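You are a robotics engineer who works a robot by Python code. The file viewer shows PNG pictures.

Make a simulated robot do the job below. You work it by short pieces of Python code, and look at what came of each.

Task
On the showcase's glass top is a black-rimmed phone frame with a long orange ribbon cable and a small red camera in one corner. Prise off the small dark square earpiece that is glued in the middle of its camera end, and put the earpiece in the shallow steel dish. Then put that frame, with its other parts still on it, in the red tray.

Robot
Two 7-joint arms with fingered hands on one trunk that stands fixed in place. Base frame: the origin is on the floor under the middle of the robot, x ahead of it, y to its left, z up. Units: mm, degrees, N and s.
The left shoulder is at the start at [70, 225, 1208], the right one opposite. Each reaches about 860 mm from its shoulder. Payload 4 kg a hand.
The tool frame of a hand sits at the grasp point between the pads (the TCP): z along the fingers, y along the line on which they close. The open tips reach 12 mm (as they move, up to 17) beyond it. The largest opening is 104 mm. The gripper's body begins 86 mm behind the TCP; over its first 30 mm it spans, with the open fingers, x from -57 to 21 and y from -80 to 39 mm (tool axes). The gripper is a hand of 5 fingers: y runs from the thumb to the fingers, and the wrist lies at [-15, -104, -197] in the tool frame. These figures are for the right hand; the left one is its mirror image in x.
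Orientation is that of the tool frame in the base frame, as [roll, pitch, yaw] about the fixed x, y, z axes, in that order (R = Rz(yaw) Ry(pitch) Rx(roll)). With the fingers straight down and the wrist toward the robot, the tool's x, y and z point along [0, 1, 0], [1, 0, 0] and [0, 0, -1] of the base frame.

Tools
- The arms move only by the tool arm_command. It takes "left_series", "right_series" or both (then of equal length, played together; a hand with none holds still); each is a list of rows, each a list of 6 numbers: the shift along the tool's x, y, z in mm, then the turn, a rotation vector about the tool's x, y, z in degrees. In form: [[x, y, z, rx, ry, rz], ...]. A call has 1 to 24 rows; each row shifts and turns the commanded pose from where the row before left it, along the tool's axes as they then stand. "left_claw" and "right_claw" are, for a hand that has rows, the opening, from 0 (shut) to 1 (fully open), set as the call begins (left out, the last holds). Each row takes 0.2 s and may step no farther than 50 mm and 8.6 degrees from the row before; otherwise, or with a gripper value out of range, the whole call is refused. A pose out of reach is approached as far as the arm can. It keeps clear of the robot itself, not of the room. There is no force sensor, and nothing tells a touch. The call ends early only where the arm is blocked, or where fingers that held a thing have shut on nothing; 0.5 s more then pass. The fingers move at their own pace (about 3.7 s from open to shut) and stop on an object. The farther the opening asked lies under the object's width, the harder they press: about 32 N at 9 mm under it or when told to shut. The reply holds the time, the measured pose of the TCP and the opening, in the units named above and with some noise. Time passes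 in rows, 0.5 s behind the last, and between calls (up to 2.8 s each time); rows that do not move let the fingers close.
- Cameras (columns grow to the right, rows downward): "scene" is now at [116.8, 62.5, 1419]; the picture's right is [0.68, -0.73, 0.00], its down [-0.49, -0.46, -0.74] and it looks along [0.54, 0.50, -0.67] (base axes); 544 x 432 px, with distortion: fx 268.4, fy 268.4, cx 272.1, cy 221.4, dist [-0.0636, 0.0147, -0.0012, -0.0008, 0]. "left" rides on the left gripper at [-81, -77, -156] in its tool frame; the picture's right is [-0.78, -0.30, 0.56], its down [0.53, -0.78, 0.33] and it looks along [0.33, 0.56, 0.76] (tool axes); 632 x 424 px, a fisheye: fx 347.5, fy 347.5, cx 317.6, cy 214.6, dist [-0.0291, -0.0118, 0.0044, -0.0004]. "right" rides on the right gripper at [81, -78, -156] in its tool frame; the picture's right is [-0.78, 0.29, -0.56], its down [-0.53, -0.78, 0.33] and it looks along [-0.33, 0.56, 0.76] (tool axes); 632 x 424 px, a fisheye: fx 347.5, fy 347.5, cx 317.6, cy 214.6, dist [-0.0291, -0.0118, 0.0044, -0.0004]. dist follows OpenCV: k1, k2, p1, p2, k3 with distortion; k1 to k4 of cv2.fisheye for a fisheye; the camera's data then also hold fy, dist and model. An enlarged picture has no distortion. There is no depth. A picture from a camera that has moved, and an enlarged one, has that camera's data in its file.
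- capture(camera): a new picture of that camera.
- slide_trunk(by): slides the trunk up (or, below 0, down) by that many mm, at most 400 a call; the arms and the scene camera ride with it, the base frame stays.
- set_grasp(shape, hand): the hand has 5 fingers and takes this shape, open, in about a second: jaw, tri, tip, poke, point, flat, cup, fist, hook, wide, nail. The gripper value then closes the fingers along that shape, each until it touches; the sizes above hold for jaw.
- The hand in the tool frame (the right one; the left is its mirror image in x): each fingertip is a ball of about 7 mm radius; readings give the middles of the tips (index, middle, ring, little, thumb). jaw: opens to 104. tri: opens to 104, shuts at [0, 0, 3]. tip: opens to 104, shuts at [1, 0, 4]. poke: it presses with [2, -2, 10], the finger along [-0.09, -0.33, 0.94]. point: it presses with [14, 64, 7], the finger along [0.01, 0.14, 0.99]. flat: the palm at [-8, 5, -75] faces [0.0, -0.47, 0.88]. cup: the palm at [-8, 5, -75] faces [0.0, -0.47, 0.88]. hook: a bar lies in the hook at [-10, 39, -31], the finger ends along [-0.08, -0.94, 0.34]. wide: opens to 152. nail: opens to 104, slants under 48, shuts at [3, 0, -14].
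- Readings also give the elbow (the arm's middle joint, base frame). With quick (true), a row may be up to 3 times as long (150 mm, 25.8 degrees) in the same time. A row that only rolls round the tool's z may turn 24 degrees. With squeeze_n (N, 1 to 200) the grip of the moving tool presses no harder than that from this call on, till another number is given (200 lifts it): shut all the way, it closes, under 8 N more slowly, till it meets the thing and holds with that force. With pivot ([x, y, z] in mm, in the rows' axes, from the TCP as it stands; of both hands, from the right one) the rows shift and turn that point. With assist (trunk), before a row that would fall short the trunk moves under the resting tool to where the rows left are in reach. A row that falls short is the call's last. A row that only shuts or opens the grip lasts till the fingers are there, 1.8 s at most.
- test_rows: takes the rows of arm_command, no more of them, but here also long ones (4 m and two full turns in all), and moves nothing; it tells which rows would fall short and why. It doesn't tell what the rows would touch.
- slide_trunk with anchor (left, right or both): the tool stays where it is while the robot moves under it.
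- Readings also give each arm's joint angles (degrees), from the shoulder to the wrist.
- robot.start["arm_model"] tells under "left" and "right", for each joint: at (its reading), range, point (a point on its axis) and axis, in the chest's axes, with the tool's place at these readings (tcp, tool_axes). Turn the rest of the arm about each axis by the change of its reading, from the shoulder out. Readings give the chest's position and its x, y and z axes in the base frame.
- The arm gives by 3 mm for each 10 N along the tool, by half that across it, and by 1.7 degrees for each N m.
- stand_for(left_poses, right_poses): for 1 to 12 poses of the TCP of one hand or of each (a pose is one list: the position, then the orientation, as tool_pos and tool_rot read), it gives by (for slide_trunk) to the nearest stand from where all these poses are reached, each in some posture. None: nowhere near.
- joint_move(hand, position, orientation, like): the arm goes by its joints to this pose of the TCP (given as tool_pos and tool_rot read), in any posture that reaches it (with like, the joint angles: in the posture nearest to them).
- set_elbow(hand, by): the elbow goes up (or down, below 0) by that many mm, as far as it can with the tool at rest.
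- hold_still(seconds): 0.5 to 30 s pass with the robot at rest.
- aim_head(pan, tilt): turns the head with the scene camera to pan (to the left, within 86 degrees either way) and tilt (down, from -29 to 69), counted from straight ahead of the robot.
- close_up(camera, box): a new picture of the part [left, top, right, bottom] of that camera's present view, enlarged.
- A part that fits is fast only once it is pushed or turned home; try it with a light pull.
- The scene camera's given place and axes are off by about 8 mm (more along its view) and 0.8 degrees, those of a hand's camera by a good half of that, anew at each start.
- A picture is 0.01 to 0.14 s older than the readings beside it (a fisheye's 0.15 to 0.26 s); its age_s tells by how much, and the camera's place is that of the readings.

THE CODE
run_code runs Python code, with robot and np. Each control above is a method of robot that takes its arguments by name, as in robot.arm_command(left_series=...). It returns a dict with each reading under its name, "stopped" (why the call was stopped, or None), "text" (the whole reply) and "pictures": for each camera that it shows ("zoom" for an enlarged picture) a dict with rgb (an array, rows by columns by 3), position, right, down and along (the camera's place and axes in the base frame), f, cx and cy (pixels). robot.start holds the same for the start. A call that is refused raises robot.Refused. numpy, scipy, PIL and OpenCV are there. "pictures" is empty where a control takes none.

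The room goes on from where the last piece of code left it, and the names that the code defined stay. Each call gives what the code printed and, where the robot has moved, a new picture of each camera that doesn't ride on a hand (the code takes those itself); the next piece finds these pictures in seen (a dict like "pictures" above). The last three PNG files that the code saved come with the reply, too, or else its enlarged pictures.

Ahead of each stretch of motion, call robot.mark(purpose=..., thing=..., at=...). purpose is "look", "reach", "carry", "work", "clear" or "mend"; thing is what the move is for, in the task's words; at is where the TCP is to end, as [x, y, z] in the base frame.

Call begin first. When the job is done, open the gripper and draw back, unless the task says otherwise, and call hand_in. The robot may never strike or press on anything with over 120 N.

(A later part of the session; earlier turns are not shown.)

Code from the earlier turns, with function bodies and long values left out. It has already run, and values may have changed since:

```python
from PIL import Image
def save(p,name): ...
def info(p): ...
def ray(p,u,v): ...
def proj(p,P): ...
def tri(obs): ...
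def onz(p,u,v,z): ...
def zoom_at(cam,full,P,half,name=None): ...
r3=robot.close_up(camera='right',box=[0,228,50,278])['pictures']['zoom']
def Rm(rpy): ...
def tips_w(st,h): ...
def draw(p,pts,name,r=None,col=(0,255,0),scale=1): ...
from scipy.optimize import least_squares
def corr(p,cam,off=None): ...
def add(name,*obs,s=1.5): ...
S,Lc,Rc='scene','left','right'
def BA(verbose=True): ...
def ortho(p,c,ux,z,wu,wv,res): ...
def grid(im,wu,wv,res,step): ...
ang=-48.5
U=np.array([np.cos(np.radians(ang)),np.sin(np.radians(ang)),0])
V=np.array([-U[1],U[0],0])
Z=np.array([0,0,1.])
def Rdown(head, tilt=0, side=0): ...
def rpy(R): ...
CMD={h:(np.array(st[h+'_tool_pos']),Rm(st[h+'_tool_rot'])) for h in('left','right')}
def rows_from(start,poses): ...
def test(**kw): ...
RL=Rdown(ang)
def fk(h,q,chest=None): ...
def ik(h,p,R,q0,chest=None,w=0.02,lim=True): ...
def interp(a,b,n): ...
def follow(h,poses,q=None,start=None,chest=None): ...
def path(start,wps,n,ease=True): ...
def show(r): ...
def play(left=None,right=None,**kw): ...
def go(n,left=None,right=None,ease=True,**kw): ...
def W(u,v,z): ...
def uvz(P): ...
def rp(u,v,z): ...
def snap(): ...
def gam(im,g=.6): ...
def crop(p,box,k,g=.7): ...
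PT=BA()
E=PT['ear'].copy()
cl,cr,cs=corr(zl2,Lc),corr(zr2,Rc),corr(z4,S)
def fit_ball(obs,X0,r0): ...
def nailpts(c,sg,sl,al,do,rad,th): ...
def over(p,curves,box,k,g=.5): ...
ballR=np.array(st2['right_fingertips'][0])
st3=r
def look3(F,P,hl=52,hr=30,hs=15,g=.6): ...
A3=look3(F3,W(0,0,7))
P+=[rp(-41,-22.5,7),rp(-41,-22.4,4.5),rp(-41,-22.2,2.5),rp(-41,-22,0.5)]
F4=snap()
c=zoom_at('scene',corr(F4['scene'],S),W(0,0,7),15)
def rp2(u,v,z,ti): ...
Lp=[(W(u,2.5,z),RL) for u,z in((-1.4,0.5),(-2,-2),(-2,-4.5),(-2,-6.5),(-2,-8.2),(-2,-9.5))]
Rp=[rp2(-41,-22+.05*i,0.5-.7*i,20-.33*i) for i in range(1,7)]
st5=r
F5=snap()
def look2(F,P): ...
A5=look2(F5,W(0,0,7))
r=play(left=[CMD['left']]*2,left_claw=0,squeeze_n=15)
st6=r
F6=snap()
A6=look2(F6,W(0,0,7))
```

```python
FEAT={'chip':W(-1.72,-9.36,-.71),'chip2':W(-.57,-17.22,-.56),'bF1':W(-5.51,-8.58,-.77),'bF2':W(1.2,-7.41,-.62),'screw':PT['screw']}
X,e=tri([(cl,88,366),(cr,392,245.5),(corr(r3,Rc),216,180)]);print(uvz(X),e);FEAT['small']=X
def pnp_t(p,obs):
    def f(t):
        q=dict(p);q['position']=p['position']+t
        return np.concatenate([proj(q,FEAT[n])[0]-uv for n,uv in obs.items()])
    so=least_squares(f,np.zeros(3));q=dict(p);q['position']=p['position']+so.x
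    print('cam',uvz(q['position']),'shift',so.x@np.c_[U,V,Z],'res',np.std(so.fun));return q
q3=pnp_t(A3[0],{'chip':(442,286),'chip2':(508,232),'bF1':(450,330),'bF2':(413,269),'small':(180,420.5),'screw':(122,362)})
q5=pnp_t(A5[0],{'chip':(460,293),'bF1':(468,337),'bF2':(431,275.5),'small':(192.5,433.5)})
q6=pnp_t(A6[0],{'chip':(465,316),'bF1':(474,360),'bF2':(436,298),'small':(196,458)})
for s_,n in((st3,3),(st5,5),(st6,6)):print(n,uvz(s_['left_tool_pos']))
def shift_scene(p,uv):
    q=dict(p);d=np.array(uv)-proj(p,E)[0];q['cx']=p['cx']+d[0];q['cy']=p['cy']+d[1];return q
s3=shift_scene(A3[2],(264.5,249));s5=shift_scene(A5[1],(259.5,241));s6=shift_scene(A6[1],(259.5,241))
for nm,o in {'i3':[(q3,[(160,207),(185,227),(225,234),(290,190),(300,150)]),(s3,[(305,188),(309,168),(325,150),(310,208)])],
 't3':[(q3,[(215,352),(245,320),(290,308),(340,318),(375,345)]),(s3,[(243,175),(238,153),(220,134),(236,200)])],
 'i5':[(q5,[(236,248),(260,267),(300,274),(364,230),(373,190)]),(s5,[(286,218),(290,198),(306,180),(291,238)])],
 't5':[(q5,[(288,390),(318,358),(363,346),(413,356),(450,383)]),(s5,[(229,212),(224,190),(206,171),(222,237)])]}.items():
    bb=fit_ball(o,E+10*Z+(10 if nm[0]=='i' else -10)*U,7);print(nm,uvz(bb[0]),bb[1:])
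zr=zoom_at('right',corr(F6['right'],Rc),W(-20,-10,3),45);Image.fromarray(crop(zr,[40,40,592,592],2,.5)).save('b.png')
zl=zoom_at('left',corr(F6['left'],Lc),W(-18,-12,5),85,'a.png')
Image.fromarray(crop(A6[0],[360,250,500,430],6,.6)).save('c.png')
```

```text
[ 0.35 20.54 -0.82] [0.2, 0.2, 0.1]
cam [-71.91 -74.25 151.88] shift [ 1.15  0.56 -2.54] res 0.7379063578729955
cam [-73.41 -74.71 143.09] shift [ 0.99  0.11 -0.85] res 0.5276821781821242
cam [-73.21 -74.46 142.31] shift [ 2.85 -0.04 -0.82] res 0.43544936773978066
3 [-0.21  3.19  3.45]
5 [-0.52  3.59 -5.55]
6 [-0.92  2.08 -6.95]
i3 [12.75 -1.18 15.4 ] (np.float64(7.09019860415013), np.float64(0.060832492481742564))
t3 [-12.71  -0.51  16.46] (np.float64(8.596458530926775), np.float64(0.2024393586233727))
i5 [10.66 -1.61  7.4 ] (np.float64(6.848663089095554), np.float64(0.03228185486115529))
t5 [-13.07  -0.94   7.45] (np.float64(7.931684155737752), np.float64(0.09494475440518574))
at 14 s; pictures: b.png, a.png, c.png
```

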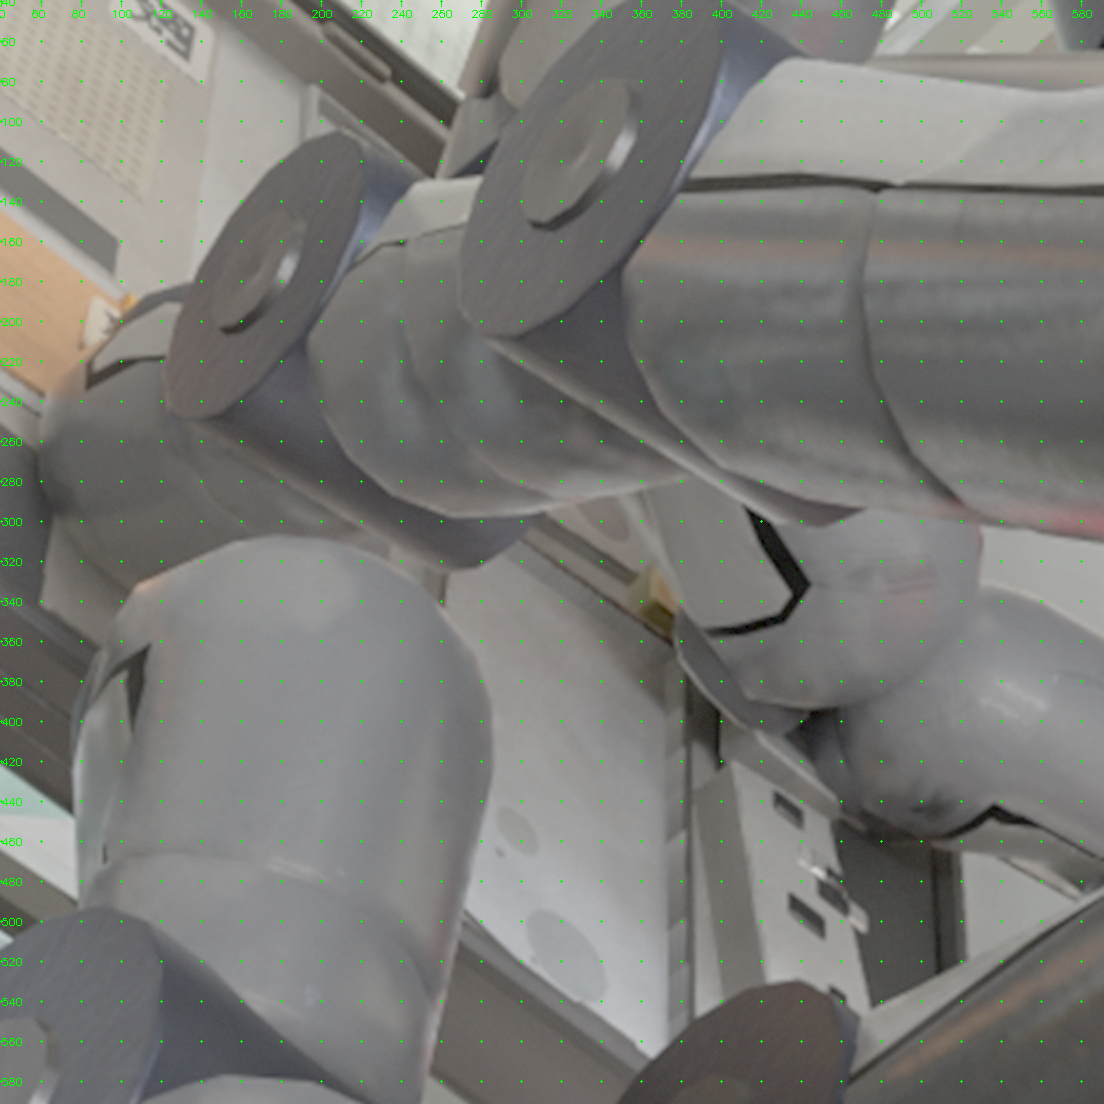

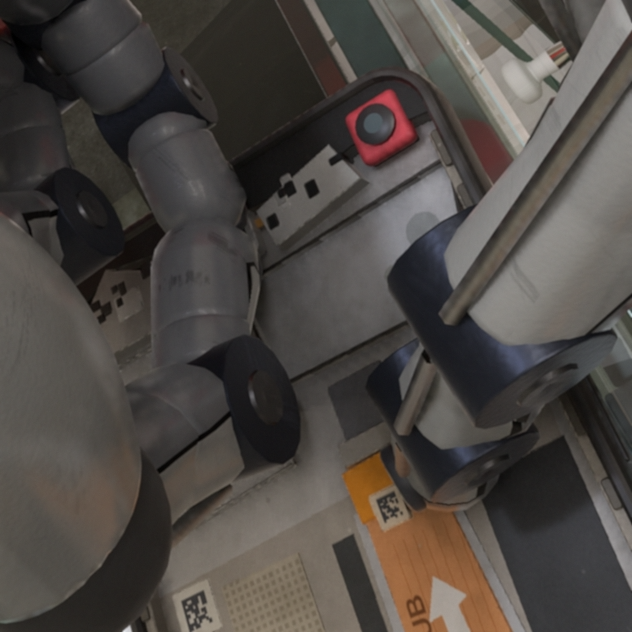

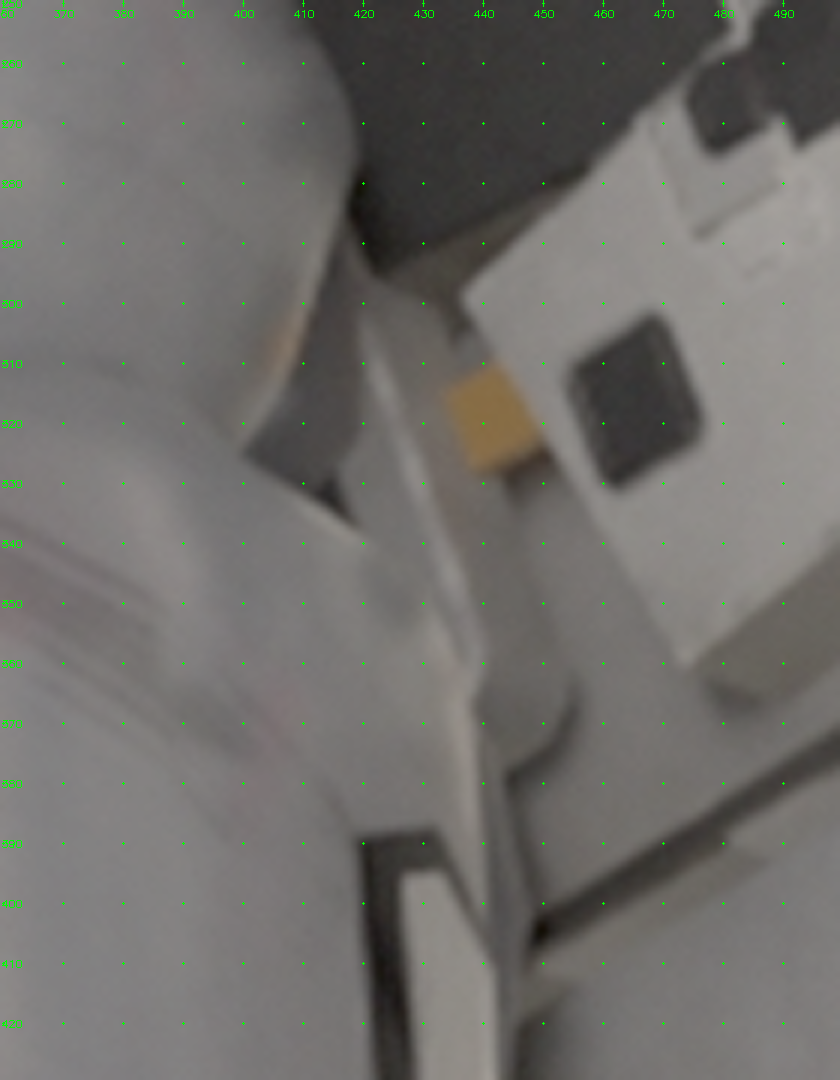

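```python
robot.mark(purpose='work',thing='earpiece',at=[float(x) for x in W(-2,2.5,-3.5)])
r=play(left=[(W(-2,2.5,z),RL) for z in(-8.5,-7,-5.2,-3.5)])
st7=r;F7=snap();print(uvz(tips_w(r,'right'))[0],uvz(tips_w(r,'left'))[[0,4]])
def look4(F,P,g=.55):
    a=zoom_at('left',corr(F['left'],Lc),P,52);Image.fromarray(crop(a,[100,100,532,532],2,g)).save('a.png')
    b=zoom_at('right',corr(F['right'],Rc),P,25);Image.fromarray(crop(b,[140,160,460,480],3,g)).save('b.png')
    c=zoom_at('scene',corr(F['scene'],S),P,15);Image.fromarray(crop(c,[40,40,504,395],2,g)).save('c.png');return corr(a,Lc),corr(b,Rc),corr(c,S)
A7=look4(F7,W(0,0,7))
```

```text
stopped: None t 15.1
left [453.4 323.6 955. ] [-179.8, -0.1, 41.7] w 0.1 err [1.2  1.31 2.65] rot err [ 0.2  0.1 -0.2] 
   q [36.4, 81.8, -42.4, 114.8, 95.2, -52.9, -23.0] 
   tips [[-4.9, 5.1, -14.4], [7.7, -1.2, -60.3], [24.7, -4.8, -65.8], [36.8, -5.4, -71.0], [-2.8, -6.6, -15.1]]
right [374.2 287.9 936.7] [161.0, -0.1, 133.0] w 96.2 err [0.13 2.21 3.19] rot err [-0.98  0.09  0.03] 
   q [69.5, -13.3, -97.2, 97.6, -164.1, 73.0, -102.2] 
   tips [[13.3, 62.4, 0.3], [-10.1, -7.6, -57.3], [-24.7, -9.1, -62.3], [-37.5, -9.5, -67.2], [17.5, 30.4, -26.6]]
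chest [0.7, 0.2, 1208.7]
["left joints allow a turn about the tool's z of: [170.0, -160.0]"]
[-42.74 -19.97   0.9 ] [[ 2.98 -0.64 13.52]
 [-8.73  1.42 14.27]]
at 15 s; pictures: scene, a.png, b.png, c.png
```

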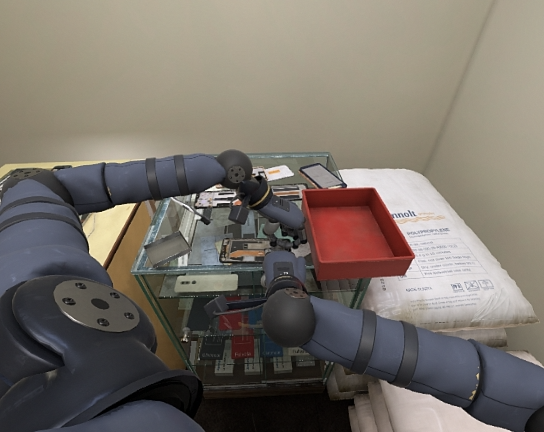

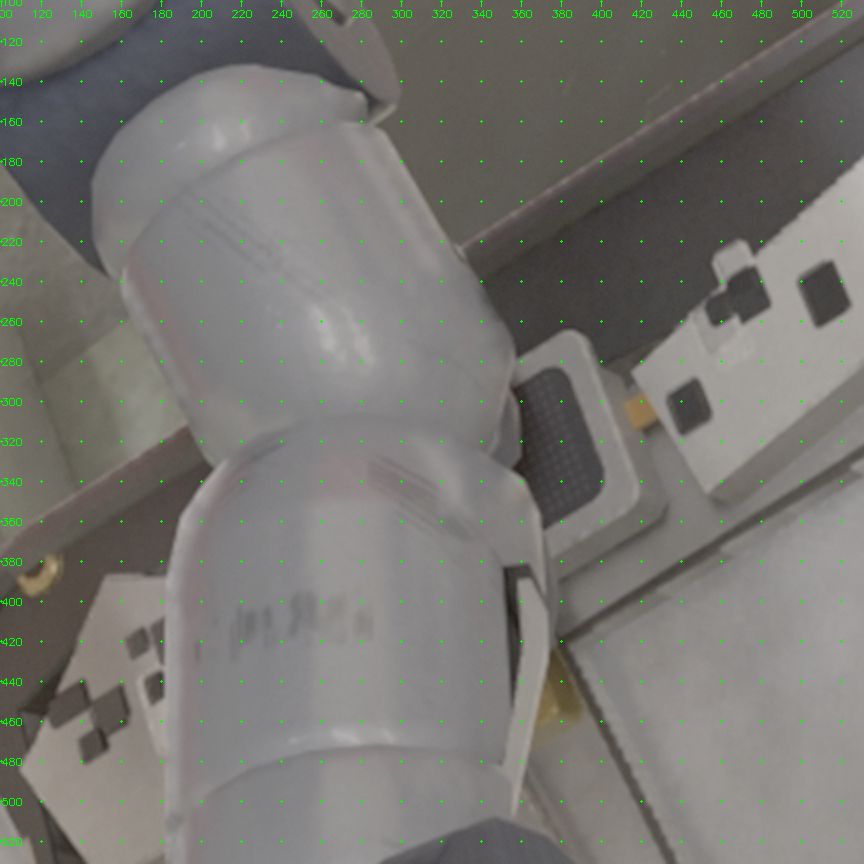

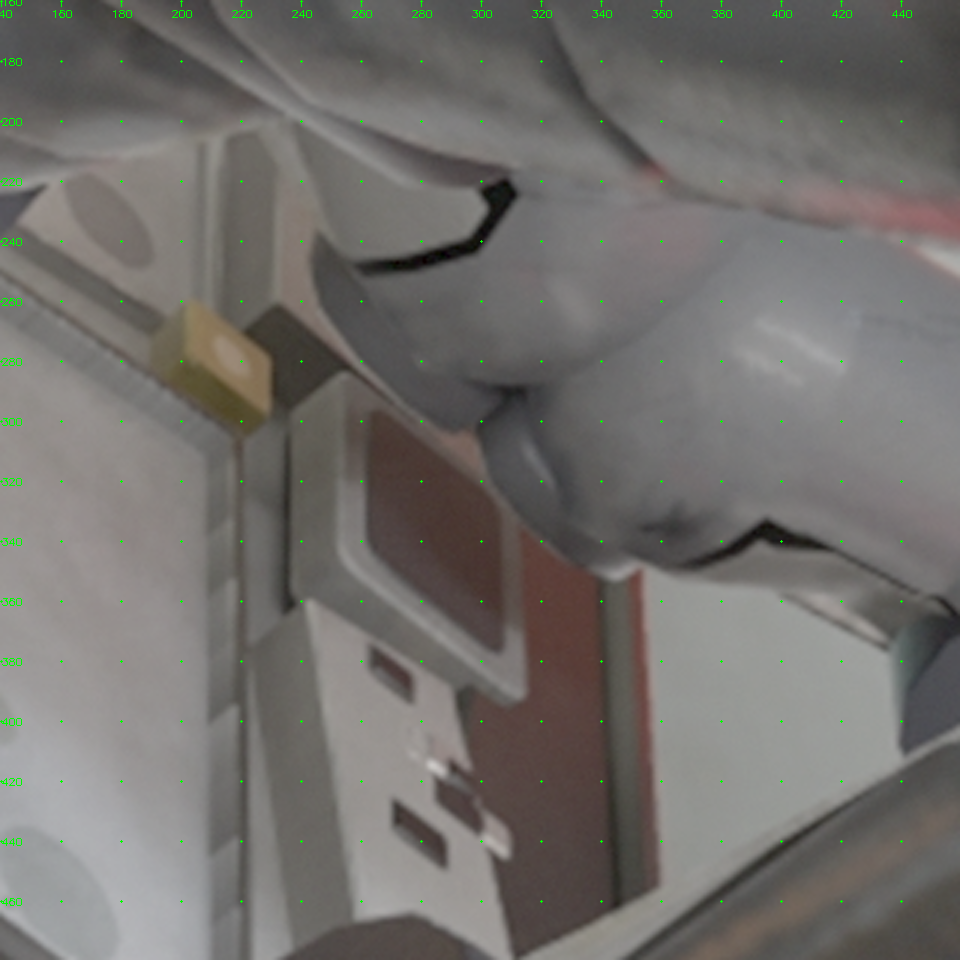

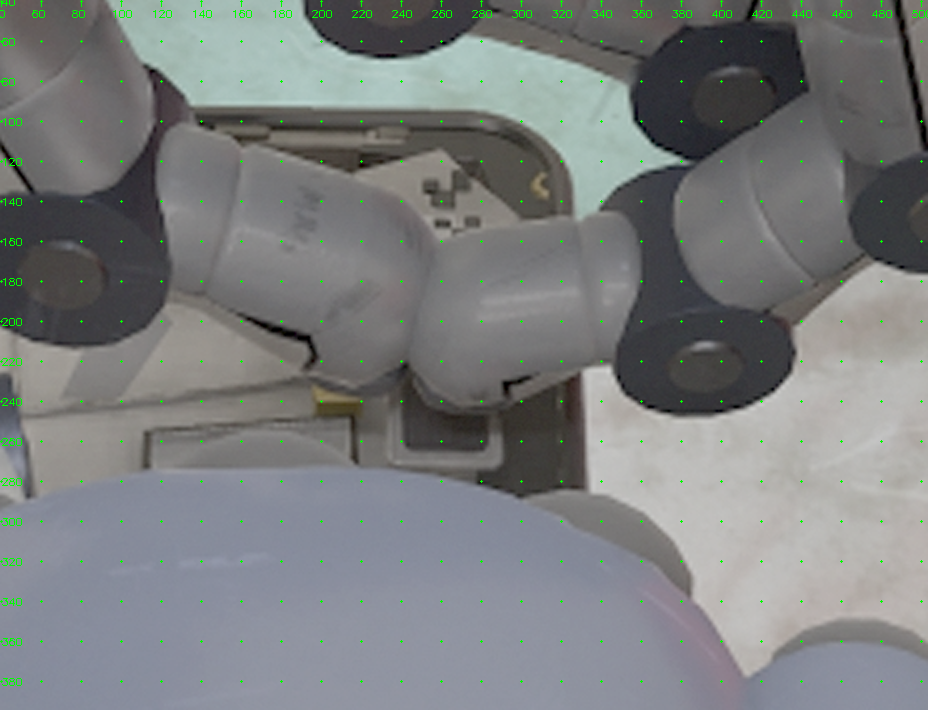

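```python
q7=pnp_t(A7[0],{'chip':(444,302),'chip2':(511,246),'bF1':(453,346),'bF2':(415,284),'small':(178,441),'screw':(119,386)})
print(info(F7['right']),uvz(A7[1]['position']))
r7=pnp_t(A7[1],{'chip':(270,384),'chip2':(279,438),'bF1':(241.5,359.5),'bF2':(290,387)})
FEAT['brass']=W(-8.34,4.27,-1.86);FEAT['dot1']=PT['dot1']
r7=pnp_t(A7[1],{'chip':(270,384),'chip2':(279,438),'bF1':(241.5,359.5),'bF2':(290,387),'brass':(217,277),'dot1':(176,233)})
def plane(p,a,b):
    o,d1=ray(p,*a);_,d2=ray(p,*b);n=np.cross(d1,d2);n/=np.linalg.norm(n);return n,n@o
def line_at_v(pl,v=0):
    A=np.array([p[0] for p in pl]+[V]);b=np.array([p[1] for p in pl]+[V@E+v]);return uvz(np.linalg.lstsq(A,b,rcond=None)[0])
print('rim foot',line_at_v([plane(q7,(345,238),(530,122)),plane(r7,(341,360),(345,455))],-10))
print('rim top outer',line_at_v([plane(q7,(332,221),(520,103)),plane(r7,(354,355),(359,450))],-10))
print('ear foot',line_at_v([plane(q7,(380,389),(425,362)),plane(r7,(236,305),(236,350))],-2))
s7=shift_scene(A7[2],(262,242.5))
for nm,o in {'i':[(q7,[(357,280),(352,300),(345,320)]),(r7,[(300,305),(305,323),(320,337),(335,348)])]}.items():pass
for nm,(u,v) in {'index nail bottom tip':(304,322),'thumb nail bottom tip':(290,303),'thumb nail heel':(245,258),'index heel':(335,348)}.items():
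    o,d=ray(r7,u,v)
    print(nm,[uvz(o+d*((V@E+vv-V@o)/(V@d))) for vv in(-4,-2,0)])
```

```text
cam [-74.14 -73.08 148.01] shift [ 1.67 -0.31 -2.11] res 0.6821049198266707
{'position': [230.1, 263.2, 1060.4], 'right': [0.6035, -0.5045, 0.6175], 'down': [-0.0964, -0.815, -0.5714], 'along': [0.7915, 0.2853, -0.5405], 'f': 347.5, 'cx': 317.6, 'cy': 214.6, 'fy': 347.5, 'dist': [-0.0291, -0.0118, 0.0044, -0.0004], 'model': 'fisheye', 'age_s': 0.218} [-103.56 -200.56  105.59]
cam [-103.91 -202.36  102.89] shift [-0.35 -1.8  -2.7 ] res 0.4919649950052327
cam [-104.87 -204.13  103.79] shift [-1.31 -3.57 -1.8 ] res 0.8236052130111332
rim foot [  8.7  -10.    -0.51]
rim top outer [ 10.92 -10.    -0.61]
ear foot [-4.7  -2.   -2.56]
index nail bottom tip [array([-1.89, -4.  ,  4.53]), array([-0.86, -2.  ,  3.54]), array([0.17, 0.  , 2.54])]
thumb nail bottom tip [array([-4.59, -4.  ,  5.26]), array([-3.59, -2.  ,  4.28]), array([-2.59,  0.  ,  3.29])]
thumb nail heel [array([-11.74,  -4.  ,   6.16]), array([-10.81,  -2.  ,   5.18]), array([-9.88,  0.  ,  4.21])]
index heel [array([ 2.72, -4.  ,  4.34]), array([ 3.8 , -2.  ,  3.35]), array([ 4.87, -0.  ,  2.35])]
at 15 s; pictures: none, as the robot has not moved
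```

```python
NT=np.array([-3.8,-.7,-5.5])
def lp(u,v,z,ti,yaw=0):
    R=Rdown(ang+yaw,ti);return (W(u,v,z)+LOFF-R@NT,R)
LOFF=CMD['left'][0]+CMD['left'][1]@NT-W(-2.2,-1,3.6);print(LOFF@np.c_[U,V,Z])
robot.mark(purpose='mend',thing='earpiece',at=[float(x) for x in lp(-.7,-.5,2.5,8)[0]])
r=go(5,left=[lp(-.7,-.5,2.5,8)],left_claw=7/104,squeeze_n=6)
st8=r;F8=snap();print(uvz(tips_w(r,'right'))[0],uvz(tips_w(r,'left'))[[0,4]])
A8=look4(F8,W(0,0,7))
```

```text
[-0.5 -0.3 -1.6]
stopped: None t 16.6
left [454.  320.2 954. ] [172.0, -0.1, 41.5] w 10.3 err [-0.07 -0.73  2.6 ] rot err [0.   0.1  0.01] 
   q [31.3, 86.8, -43.1, 115.3, 105.2, -39.7, -32.8] 
   tips [[-3.5, 12.4, -13.8], [8.6, -3.3, -47.8], [25.0, -8.0, -54.9], [35.5, -7.7, -61.2], [-1.0, -11.8, -14.9]]
right [373.8 287.9 936.8] [160.9, -0.3, 133.0] w 96.2 err [-0.27  2.21  3.29] rot err [-1.08  0.28  0.1 ] 
   q [69.5, -13.3, -97.3, 97.7, -164.2, 73.0, -102.1] 
   tips [[13.3, 62.4, 0.3], [-10.1, -7.6, -57.3], [-24.7, -9.1, -62.3], [-37.5, -9.5, -67.2], [17.5, 30.4, -26.6]]
chest [0.5, 0.2, 1208.7]
["left joints allow a turn about the tool's z of: [170.0, -160.0]"]
[-42.93 -20.31   1.15] [[ 11.11  -1.06  13.54]
 [-13.     1.44  11.26]]
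at 17 s; pictures: scene, a.png, b.png, c.png
```

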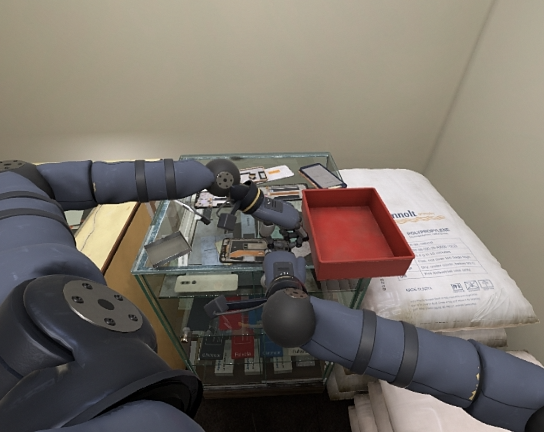

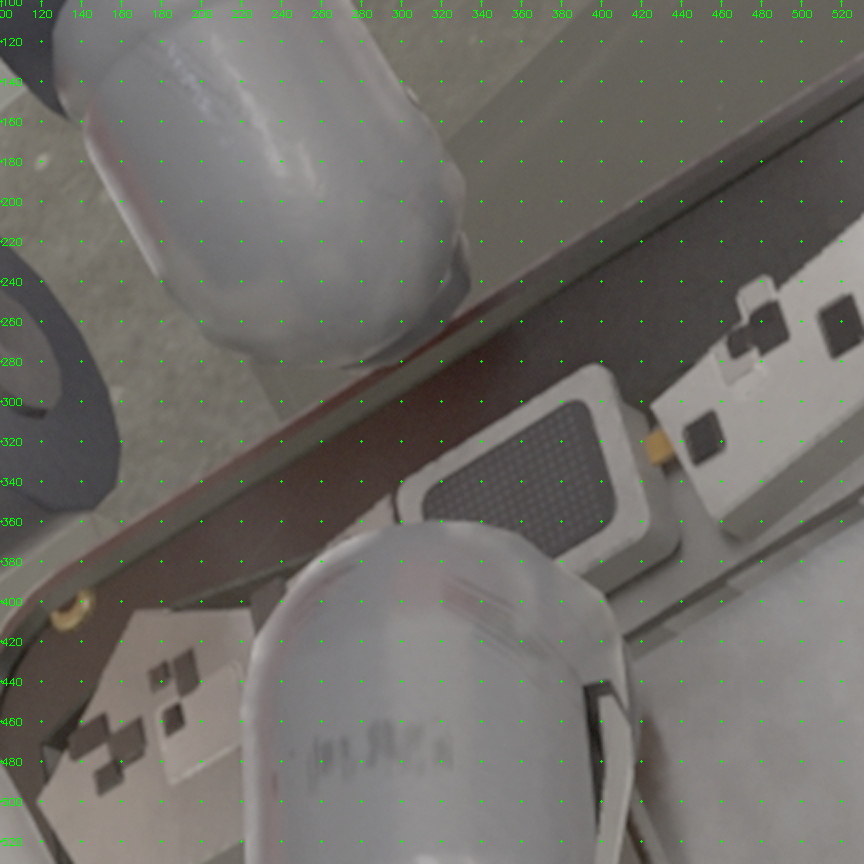

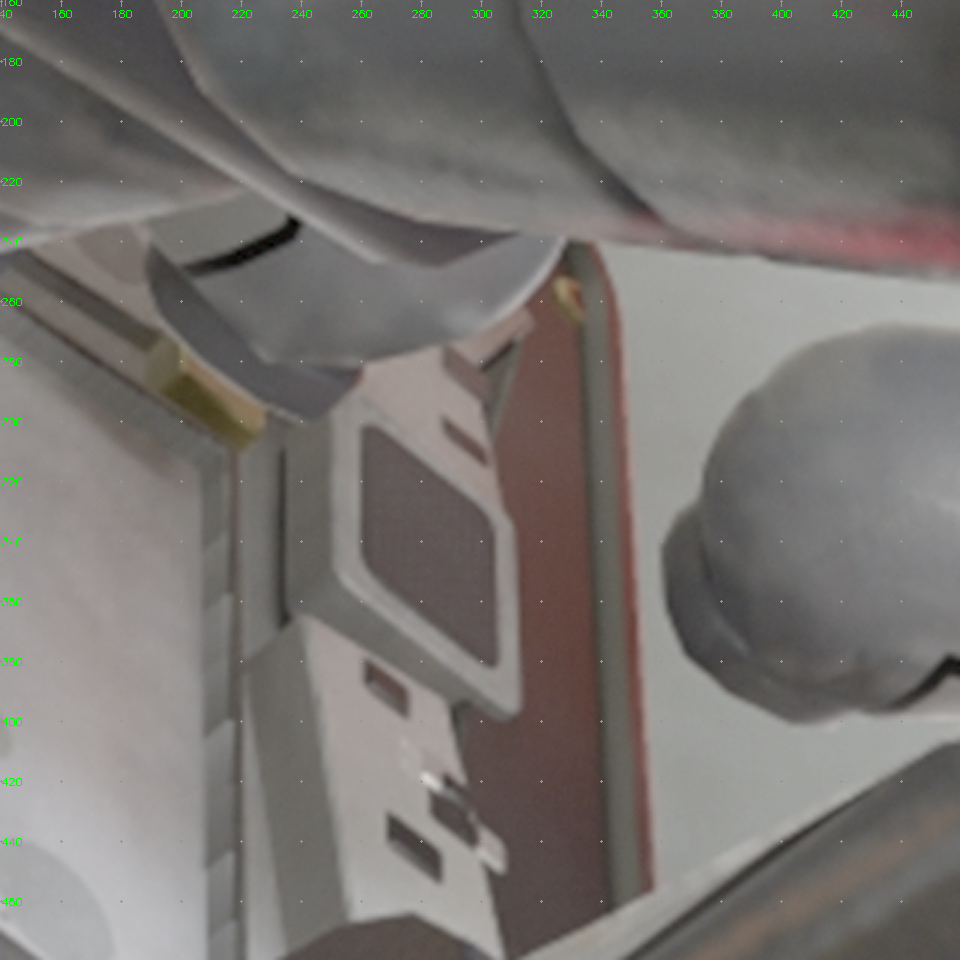

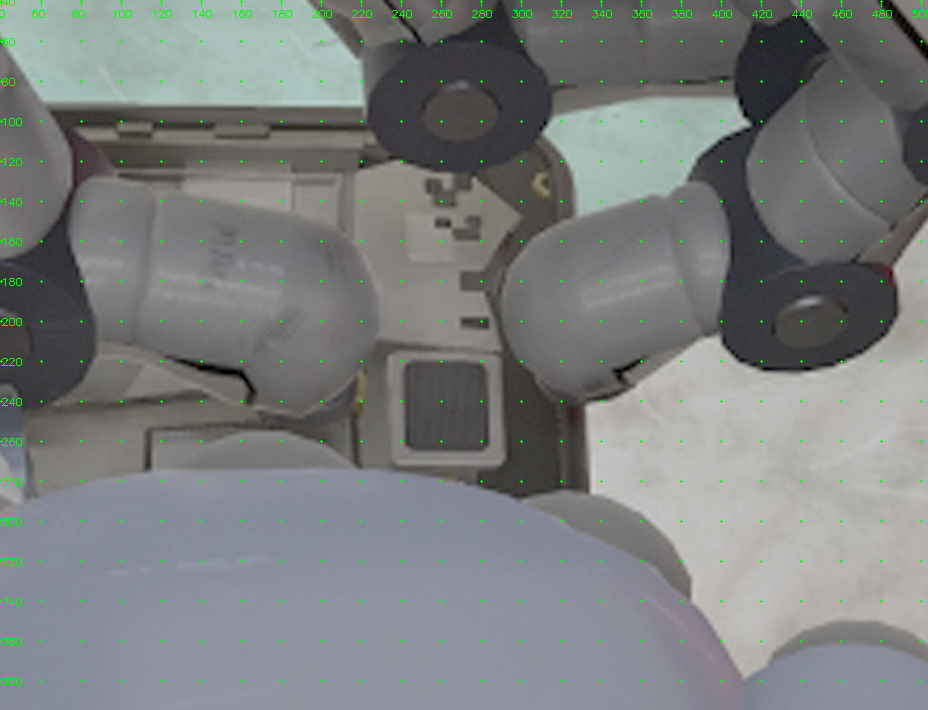

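```python
robot.mark(purpose='reach',thing='earpiece',at=[float(x) for x in lp(-1,-.5,-4,8)[0]])
r=play(left=[lp(-1,-.5,z,8) for z in(1,-1,-2.7,-4)])
st9=r;F9=snap();print(uvz(tips_w(r,'right'))[0],uvz(tips_w(r,'left'))[[0,4]])
A9=look4(F9,W(0,0,7))
```

```text
stopped: None t 17.8
left [456.  320.6 948.2] [171.9, -0.1, 41.7] w 9.7 err [ 2.13 -0.55  3.3 ] rot err [-0.1   0.13 -0.18] 
   q [30.8, 86.4, -43.4, 114.9, 104.9, -39.0, -33.1] 
   tips [[-4.1, 10.5, -14.5], [8.6, -3.3, -47.8], [25.0, -8.0, -54.9], [35.5, -7.7, -61.2], [-1.0, -11.8, -14.9]]
right [373.7 287.4 936.9] [160.9, -0.2, 132.8] w 0.1 err [-0.37  1.71  3.39] rot err [-1.08  0.13  0.25] 
   q [69.4, -13.3, -97.3, 97.7, -164.2, 73.0, -102.1] 
   tips [[14.6, 62.9, -0.4], [-10.1, -7.6, -57.3], [-24.7, -9.1, -62.3], [-37.5, -9.5, -67.2], [17.5, 30.4, -26.6]]
chest [0.3, -0.2, 1208.8]
["left joints allow a turn about the tool's z of: [170.0, -160.0]"]
[-43.76 -20.45   2.06] [[ 10.15   0.13   8.18]
 [-12.     3.16   5.44]]
at 18 s; pictures: scene, a.png, b.png, c.png
```

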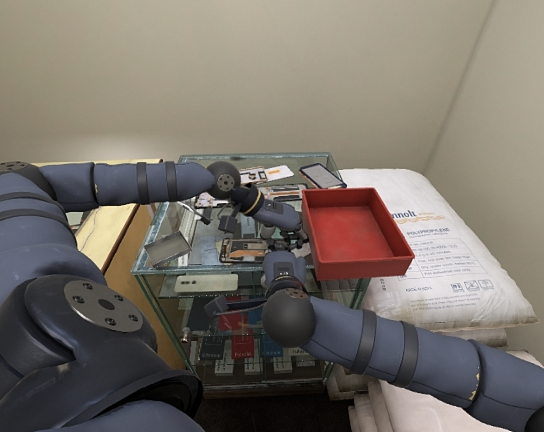

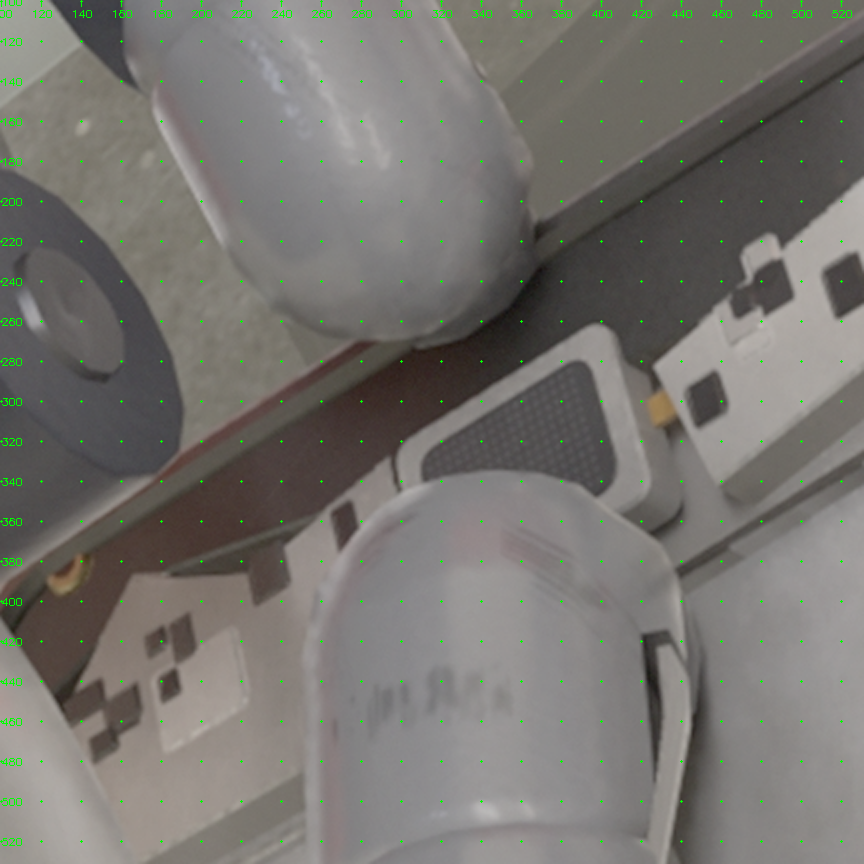

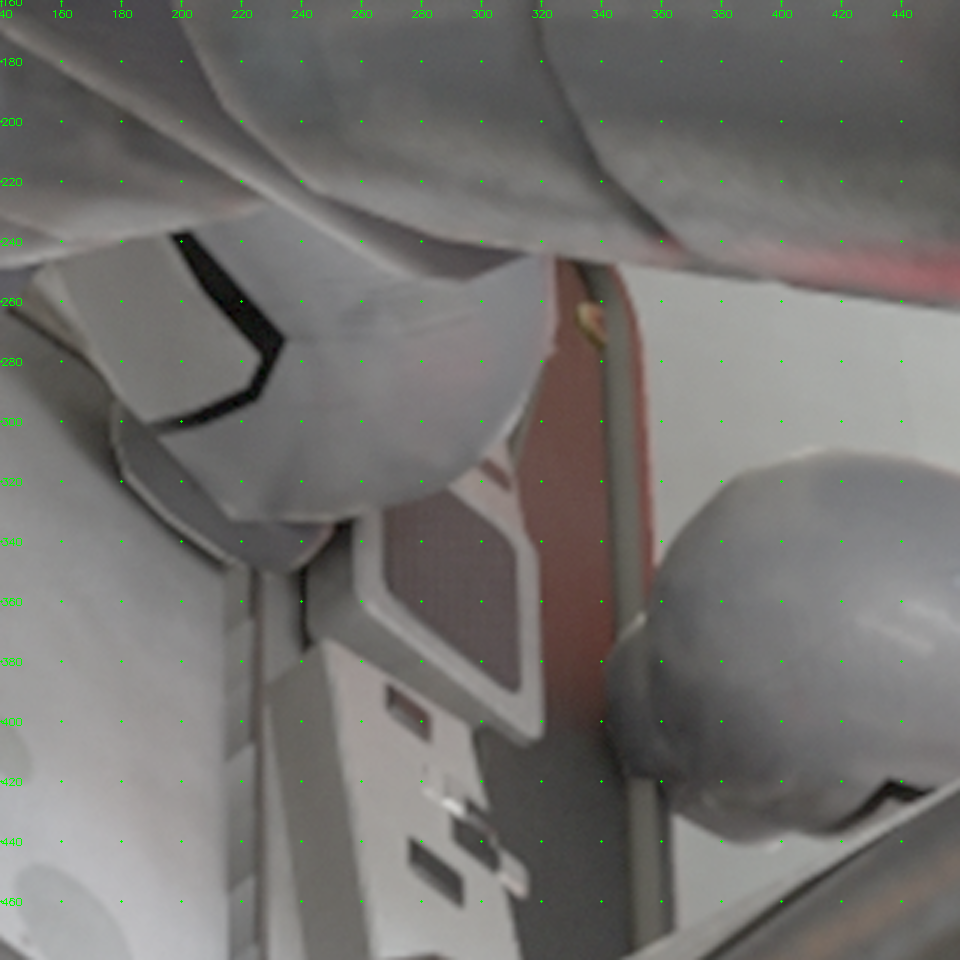

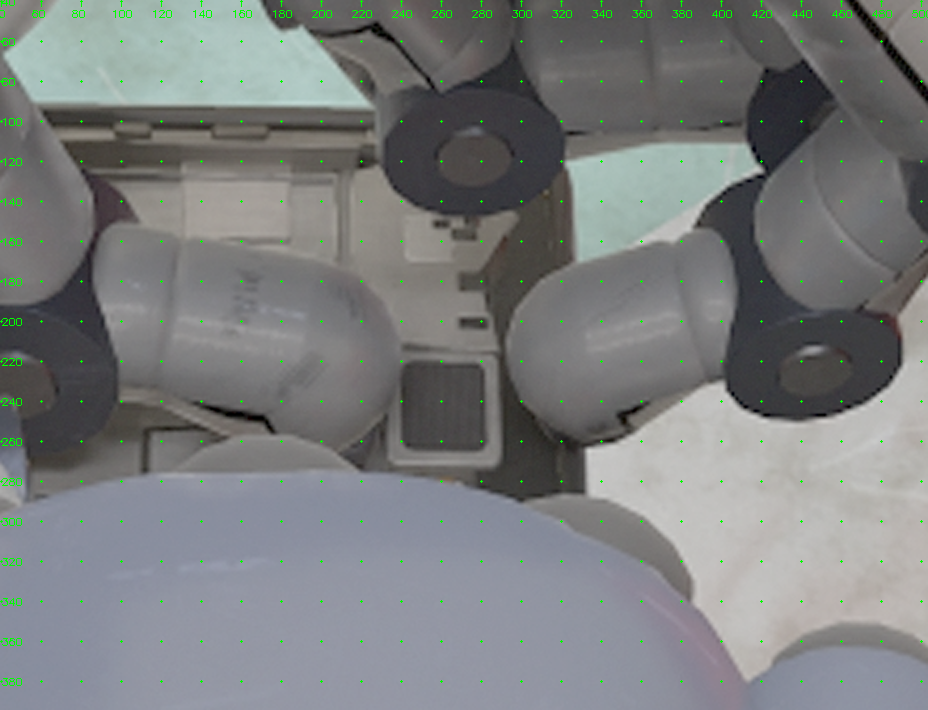

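```python
robot.mark(purpose='work',thing='earpiece',at=[float(x) for x in lp(-1.7,-.5,-5.5,8)[0]])
r=play(left=[lp(-1.4,-.5,-4.8,8),lp(-1.7,-.5,-5.3,8),lp(-1.7,-.5,-5.5,8),lp(-1.7,-.5,-5.5,8),lp(-1.7,-.5,-5.5,8)],left_claw=0,squeeze_n=6)
st10=r;F10=snap();print(uvz(tips_w(r,'right'))[0],uvz(tips_w(r,'left'))[[0,4]])
A10=look4(F10,W(0,0,7))
```

```text
stopped: None t 20.3
left [453.2 320.9 947.4] [171.9, -0.1, 41.7] w 0.5 err [-0.21 -0.77  4.  ] rot err [-0.1   0.13 -0.18] 
   q [30.5, 86.6, -43.5, 115.0, 105.2, -38.6, -33.4] 
   tips [[-4.9, 3.4, -15.8], [8.3, -3.3, -58.0], [24.8, -5.6, -64.2], [36.8, -4.9, -69.2], [-4.0, -7.0, -16.8]]
right [373.5 286.  937.7] [161.0, -0.3, 133.1] w 96.0 err [-0.57  0.31  4.19] rot err [-0.98  0.32  0.  ] 
   q [69.5, -13.4, -97.3, 97.6, -164.1, 72.9, -102.2] 
   tips [[14.6, 62.9, -0.4], [-10.1, -7.6, -57.3], [-24.7, -9.1, -62.3], [-37.5, -9.5, -67.2], [17.5, 30.4, -26.6]]
chest [0.1, -0.6, 1207.5]
["left joints allow a turn about the tool's z of: [170.0, -10.0]"]
[-43.11 -21.57   2.78] [[ 0.86 -2.59  7.66]
 [-9.58 -1.73  7.19]]
at 20 s; pictures: scene, a.png, b.png, c.png
```

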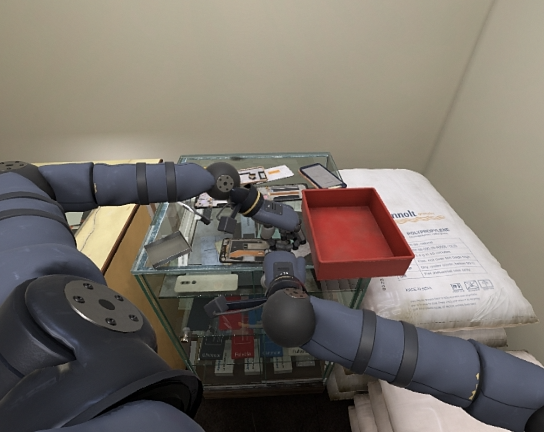

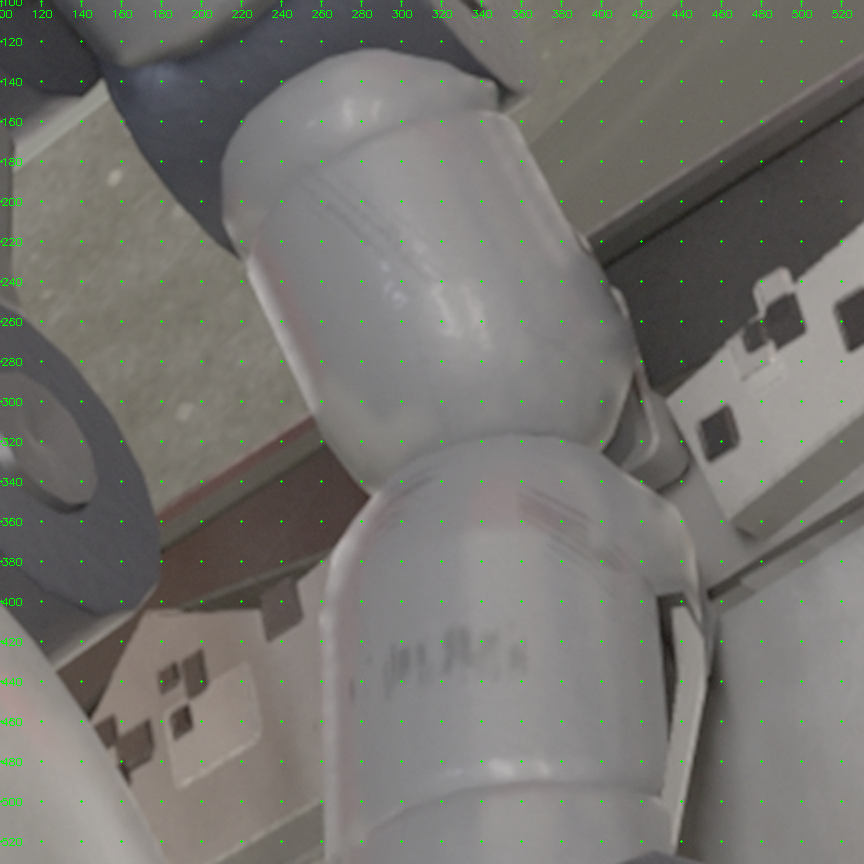

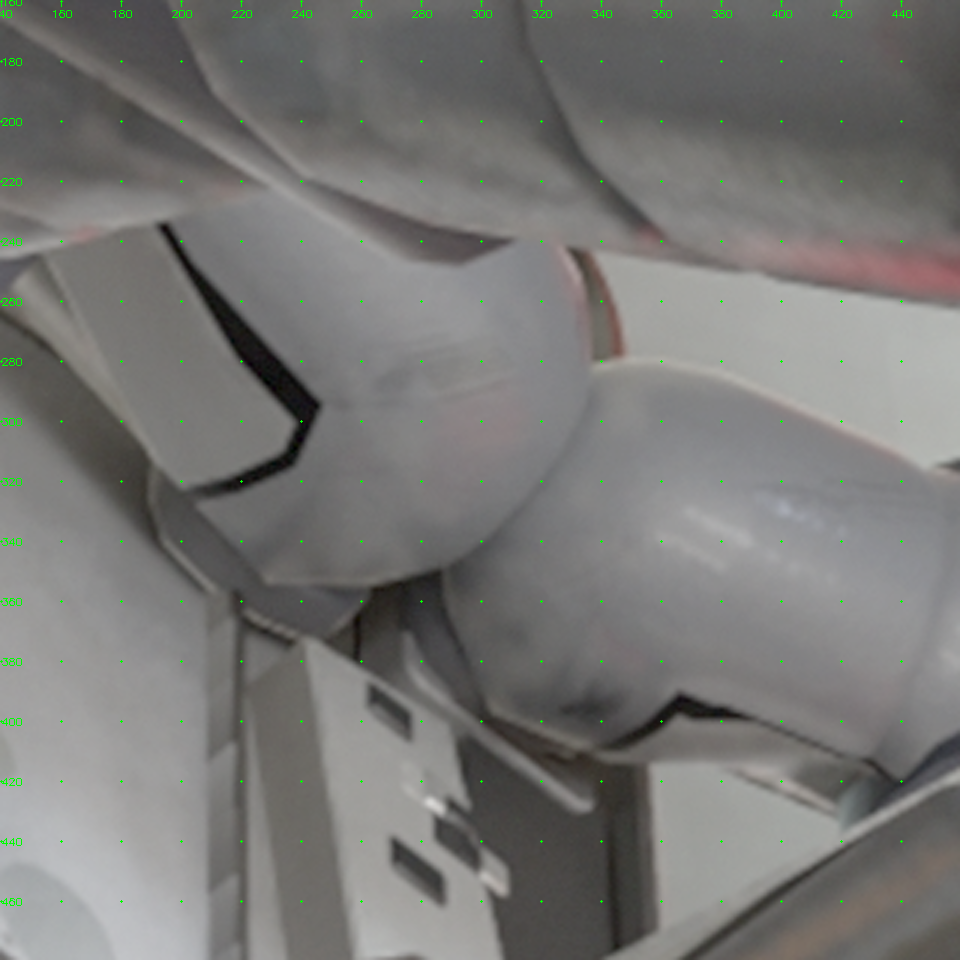

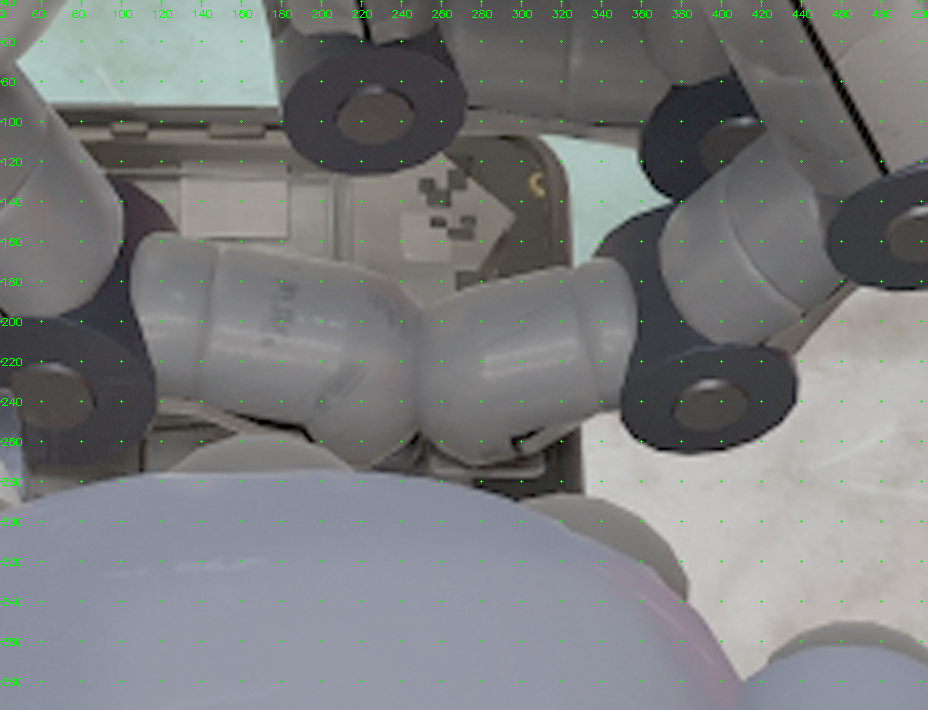

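```python
robot.mark(purpose='mend',thing='earpiece',at=[float(x) for x in lp(-3,0,10,6)[0]])
r=play(left=[lp(-2.2,-.5,-4,8),lp(-2.8,-.4,-1,8),lp(-3,-.2,3,7.5),lp(-3,0,7,6.7),lp(-3,0,10,6)])
st11=r;F11=snap();print(uvz(tips_w(r,'right'))[0],uvz(tips_w(r,'left'))[[0,4]])
A11=look4(F11,W(0,0,3))
```

```text
stopped: None t 21.6
left [452.3 324.1 961.5] [173.8, 0.0, 41.8] w 0.0 err [-0.5   0.98  2.65] rot err [-0.2   0.03 -0.3 ] 
   q [32.5, 86.6, -42.1, 115.6, 103.4, -43.2, -30.0] 
   tips [[-4.7, 4.2, -14.0], [8.6, -4.6, -53.3], [25.5, -6.3, -61.2], [35.7, -6.3, -66.9], [-2.4, -8.4, -15.6]]
right [373.5 286.3 938. ] [160.9, -0.2, 132.9] w 0.1 err [-0.57  0.61  4.49] rot err [-1.08  0.16  0.16] 
   q [69.5, -13.3, -97.3, 97.8, -164.2, 73.0, -102.1] 
   tips [[13.6, 61.6, -0.3], [-10.1, -7.6, -57.3], [-24.7, -9.1, -62.3], [-37.5, -9.5, -67.2], [17.5, 30.4, -26.6]]
chest [0.4, -0.1, 1207.4]
["left joints allow a turn about the tool's z of: [170.0, -160.0]"]
[-42.14 -22.52   2.64] [[ -0.61  -0.91  20.02]
 [-13.32   1.32  20.25]]
at 22 s; pictures: scene, a.png, b.png, c.png
```

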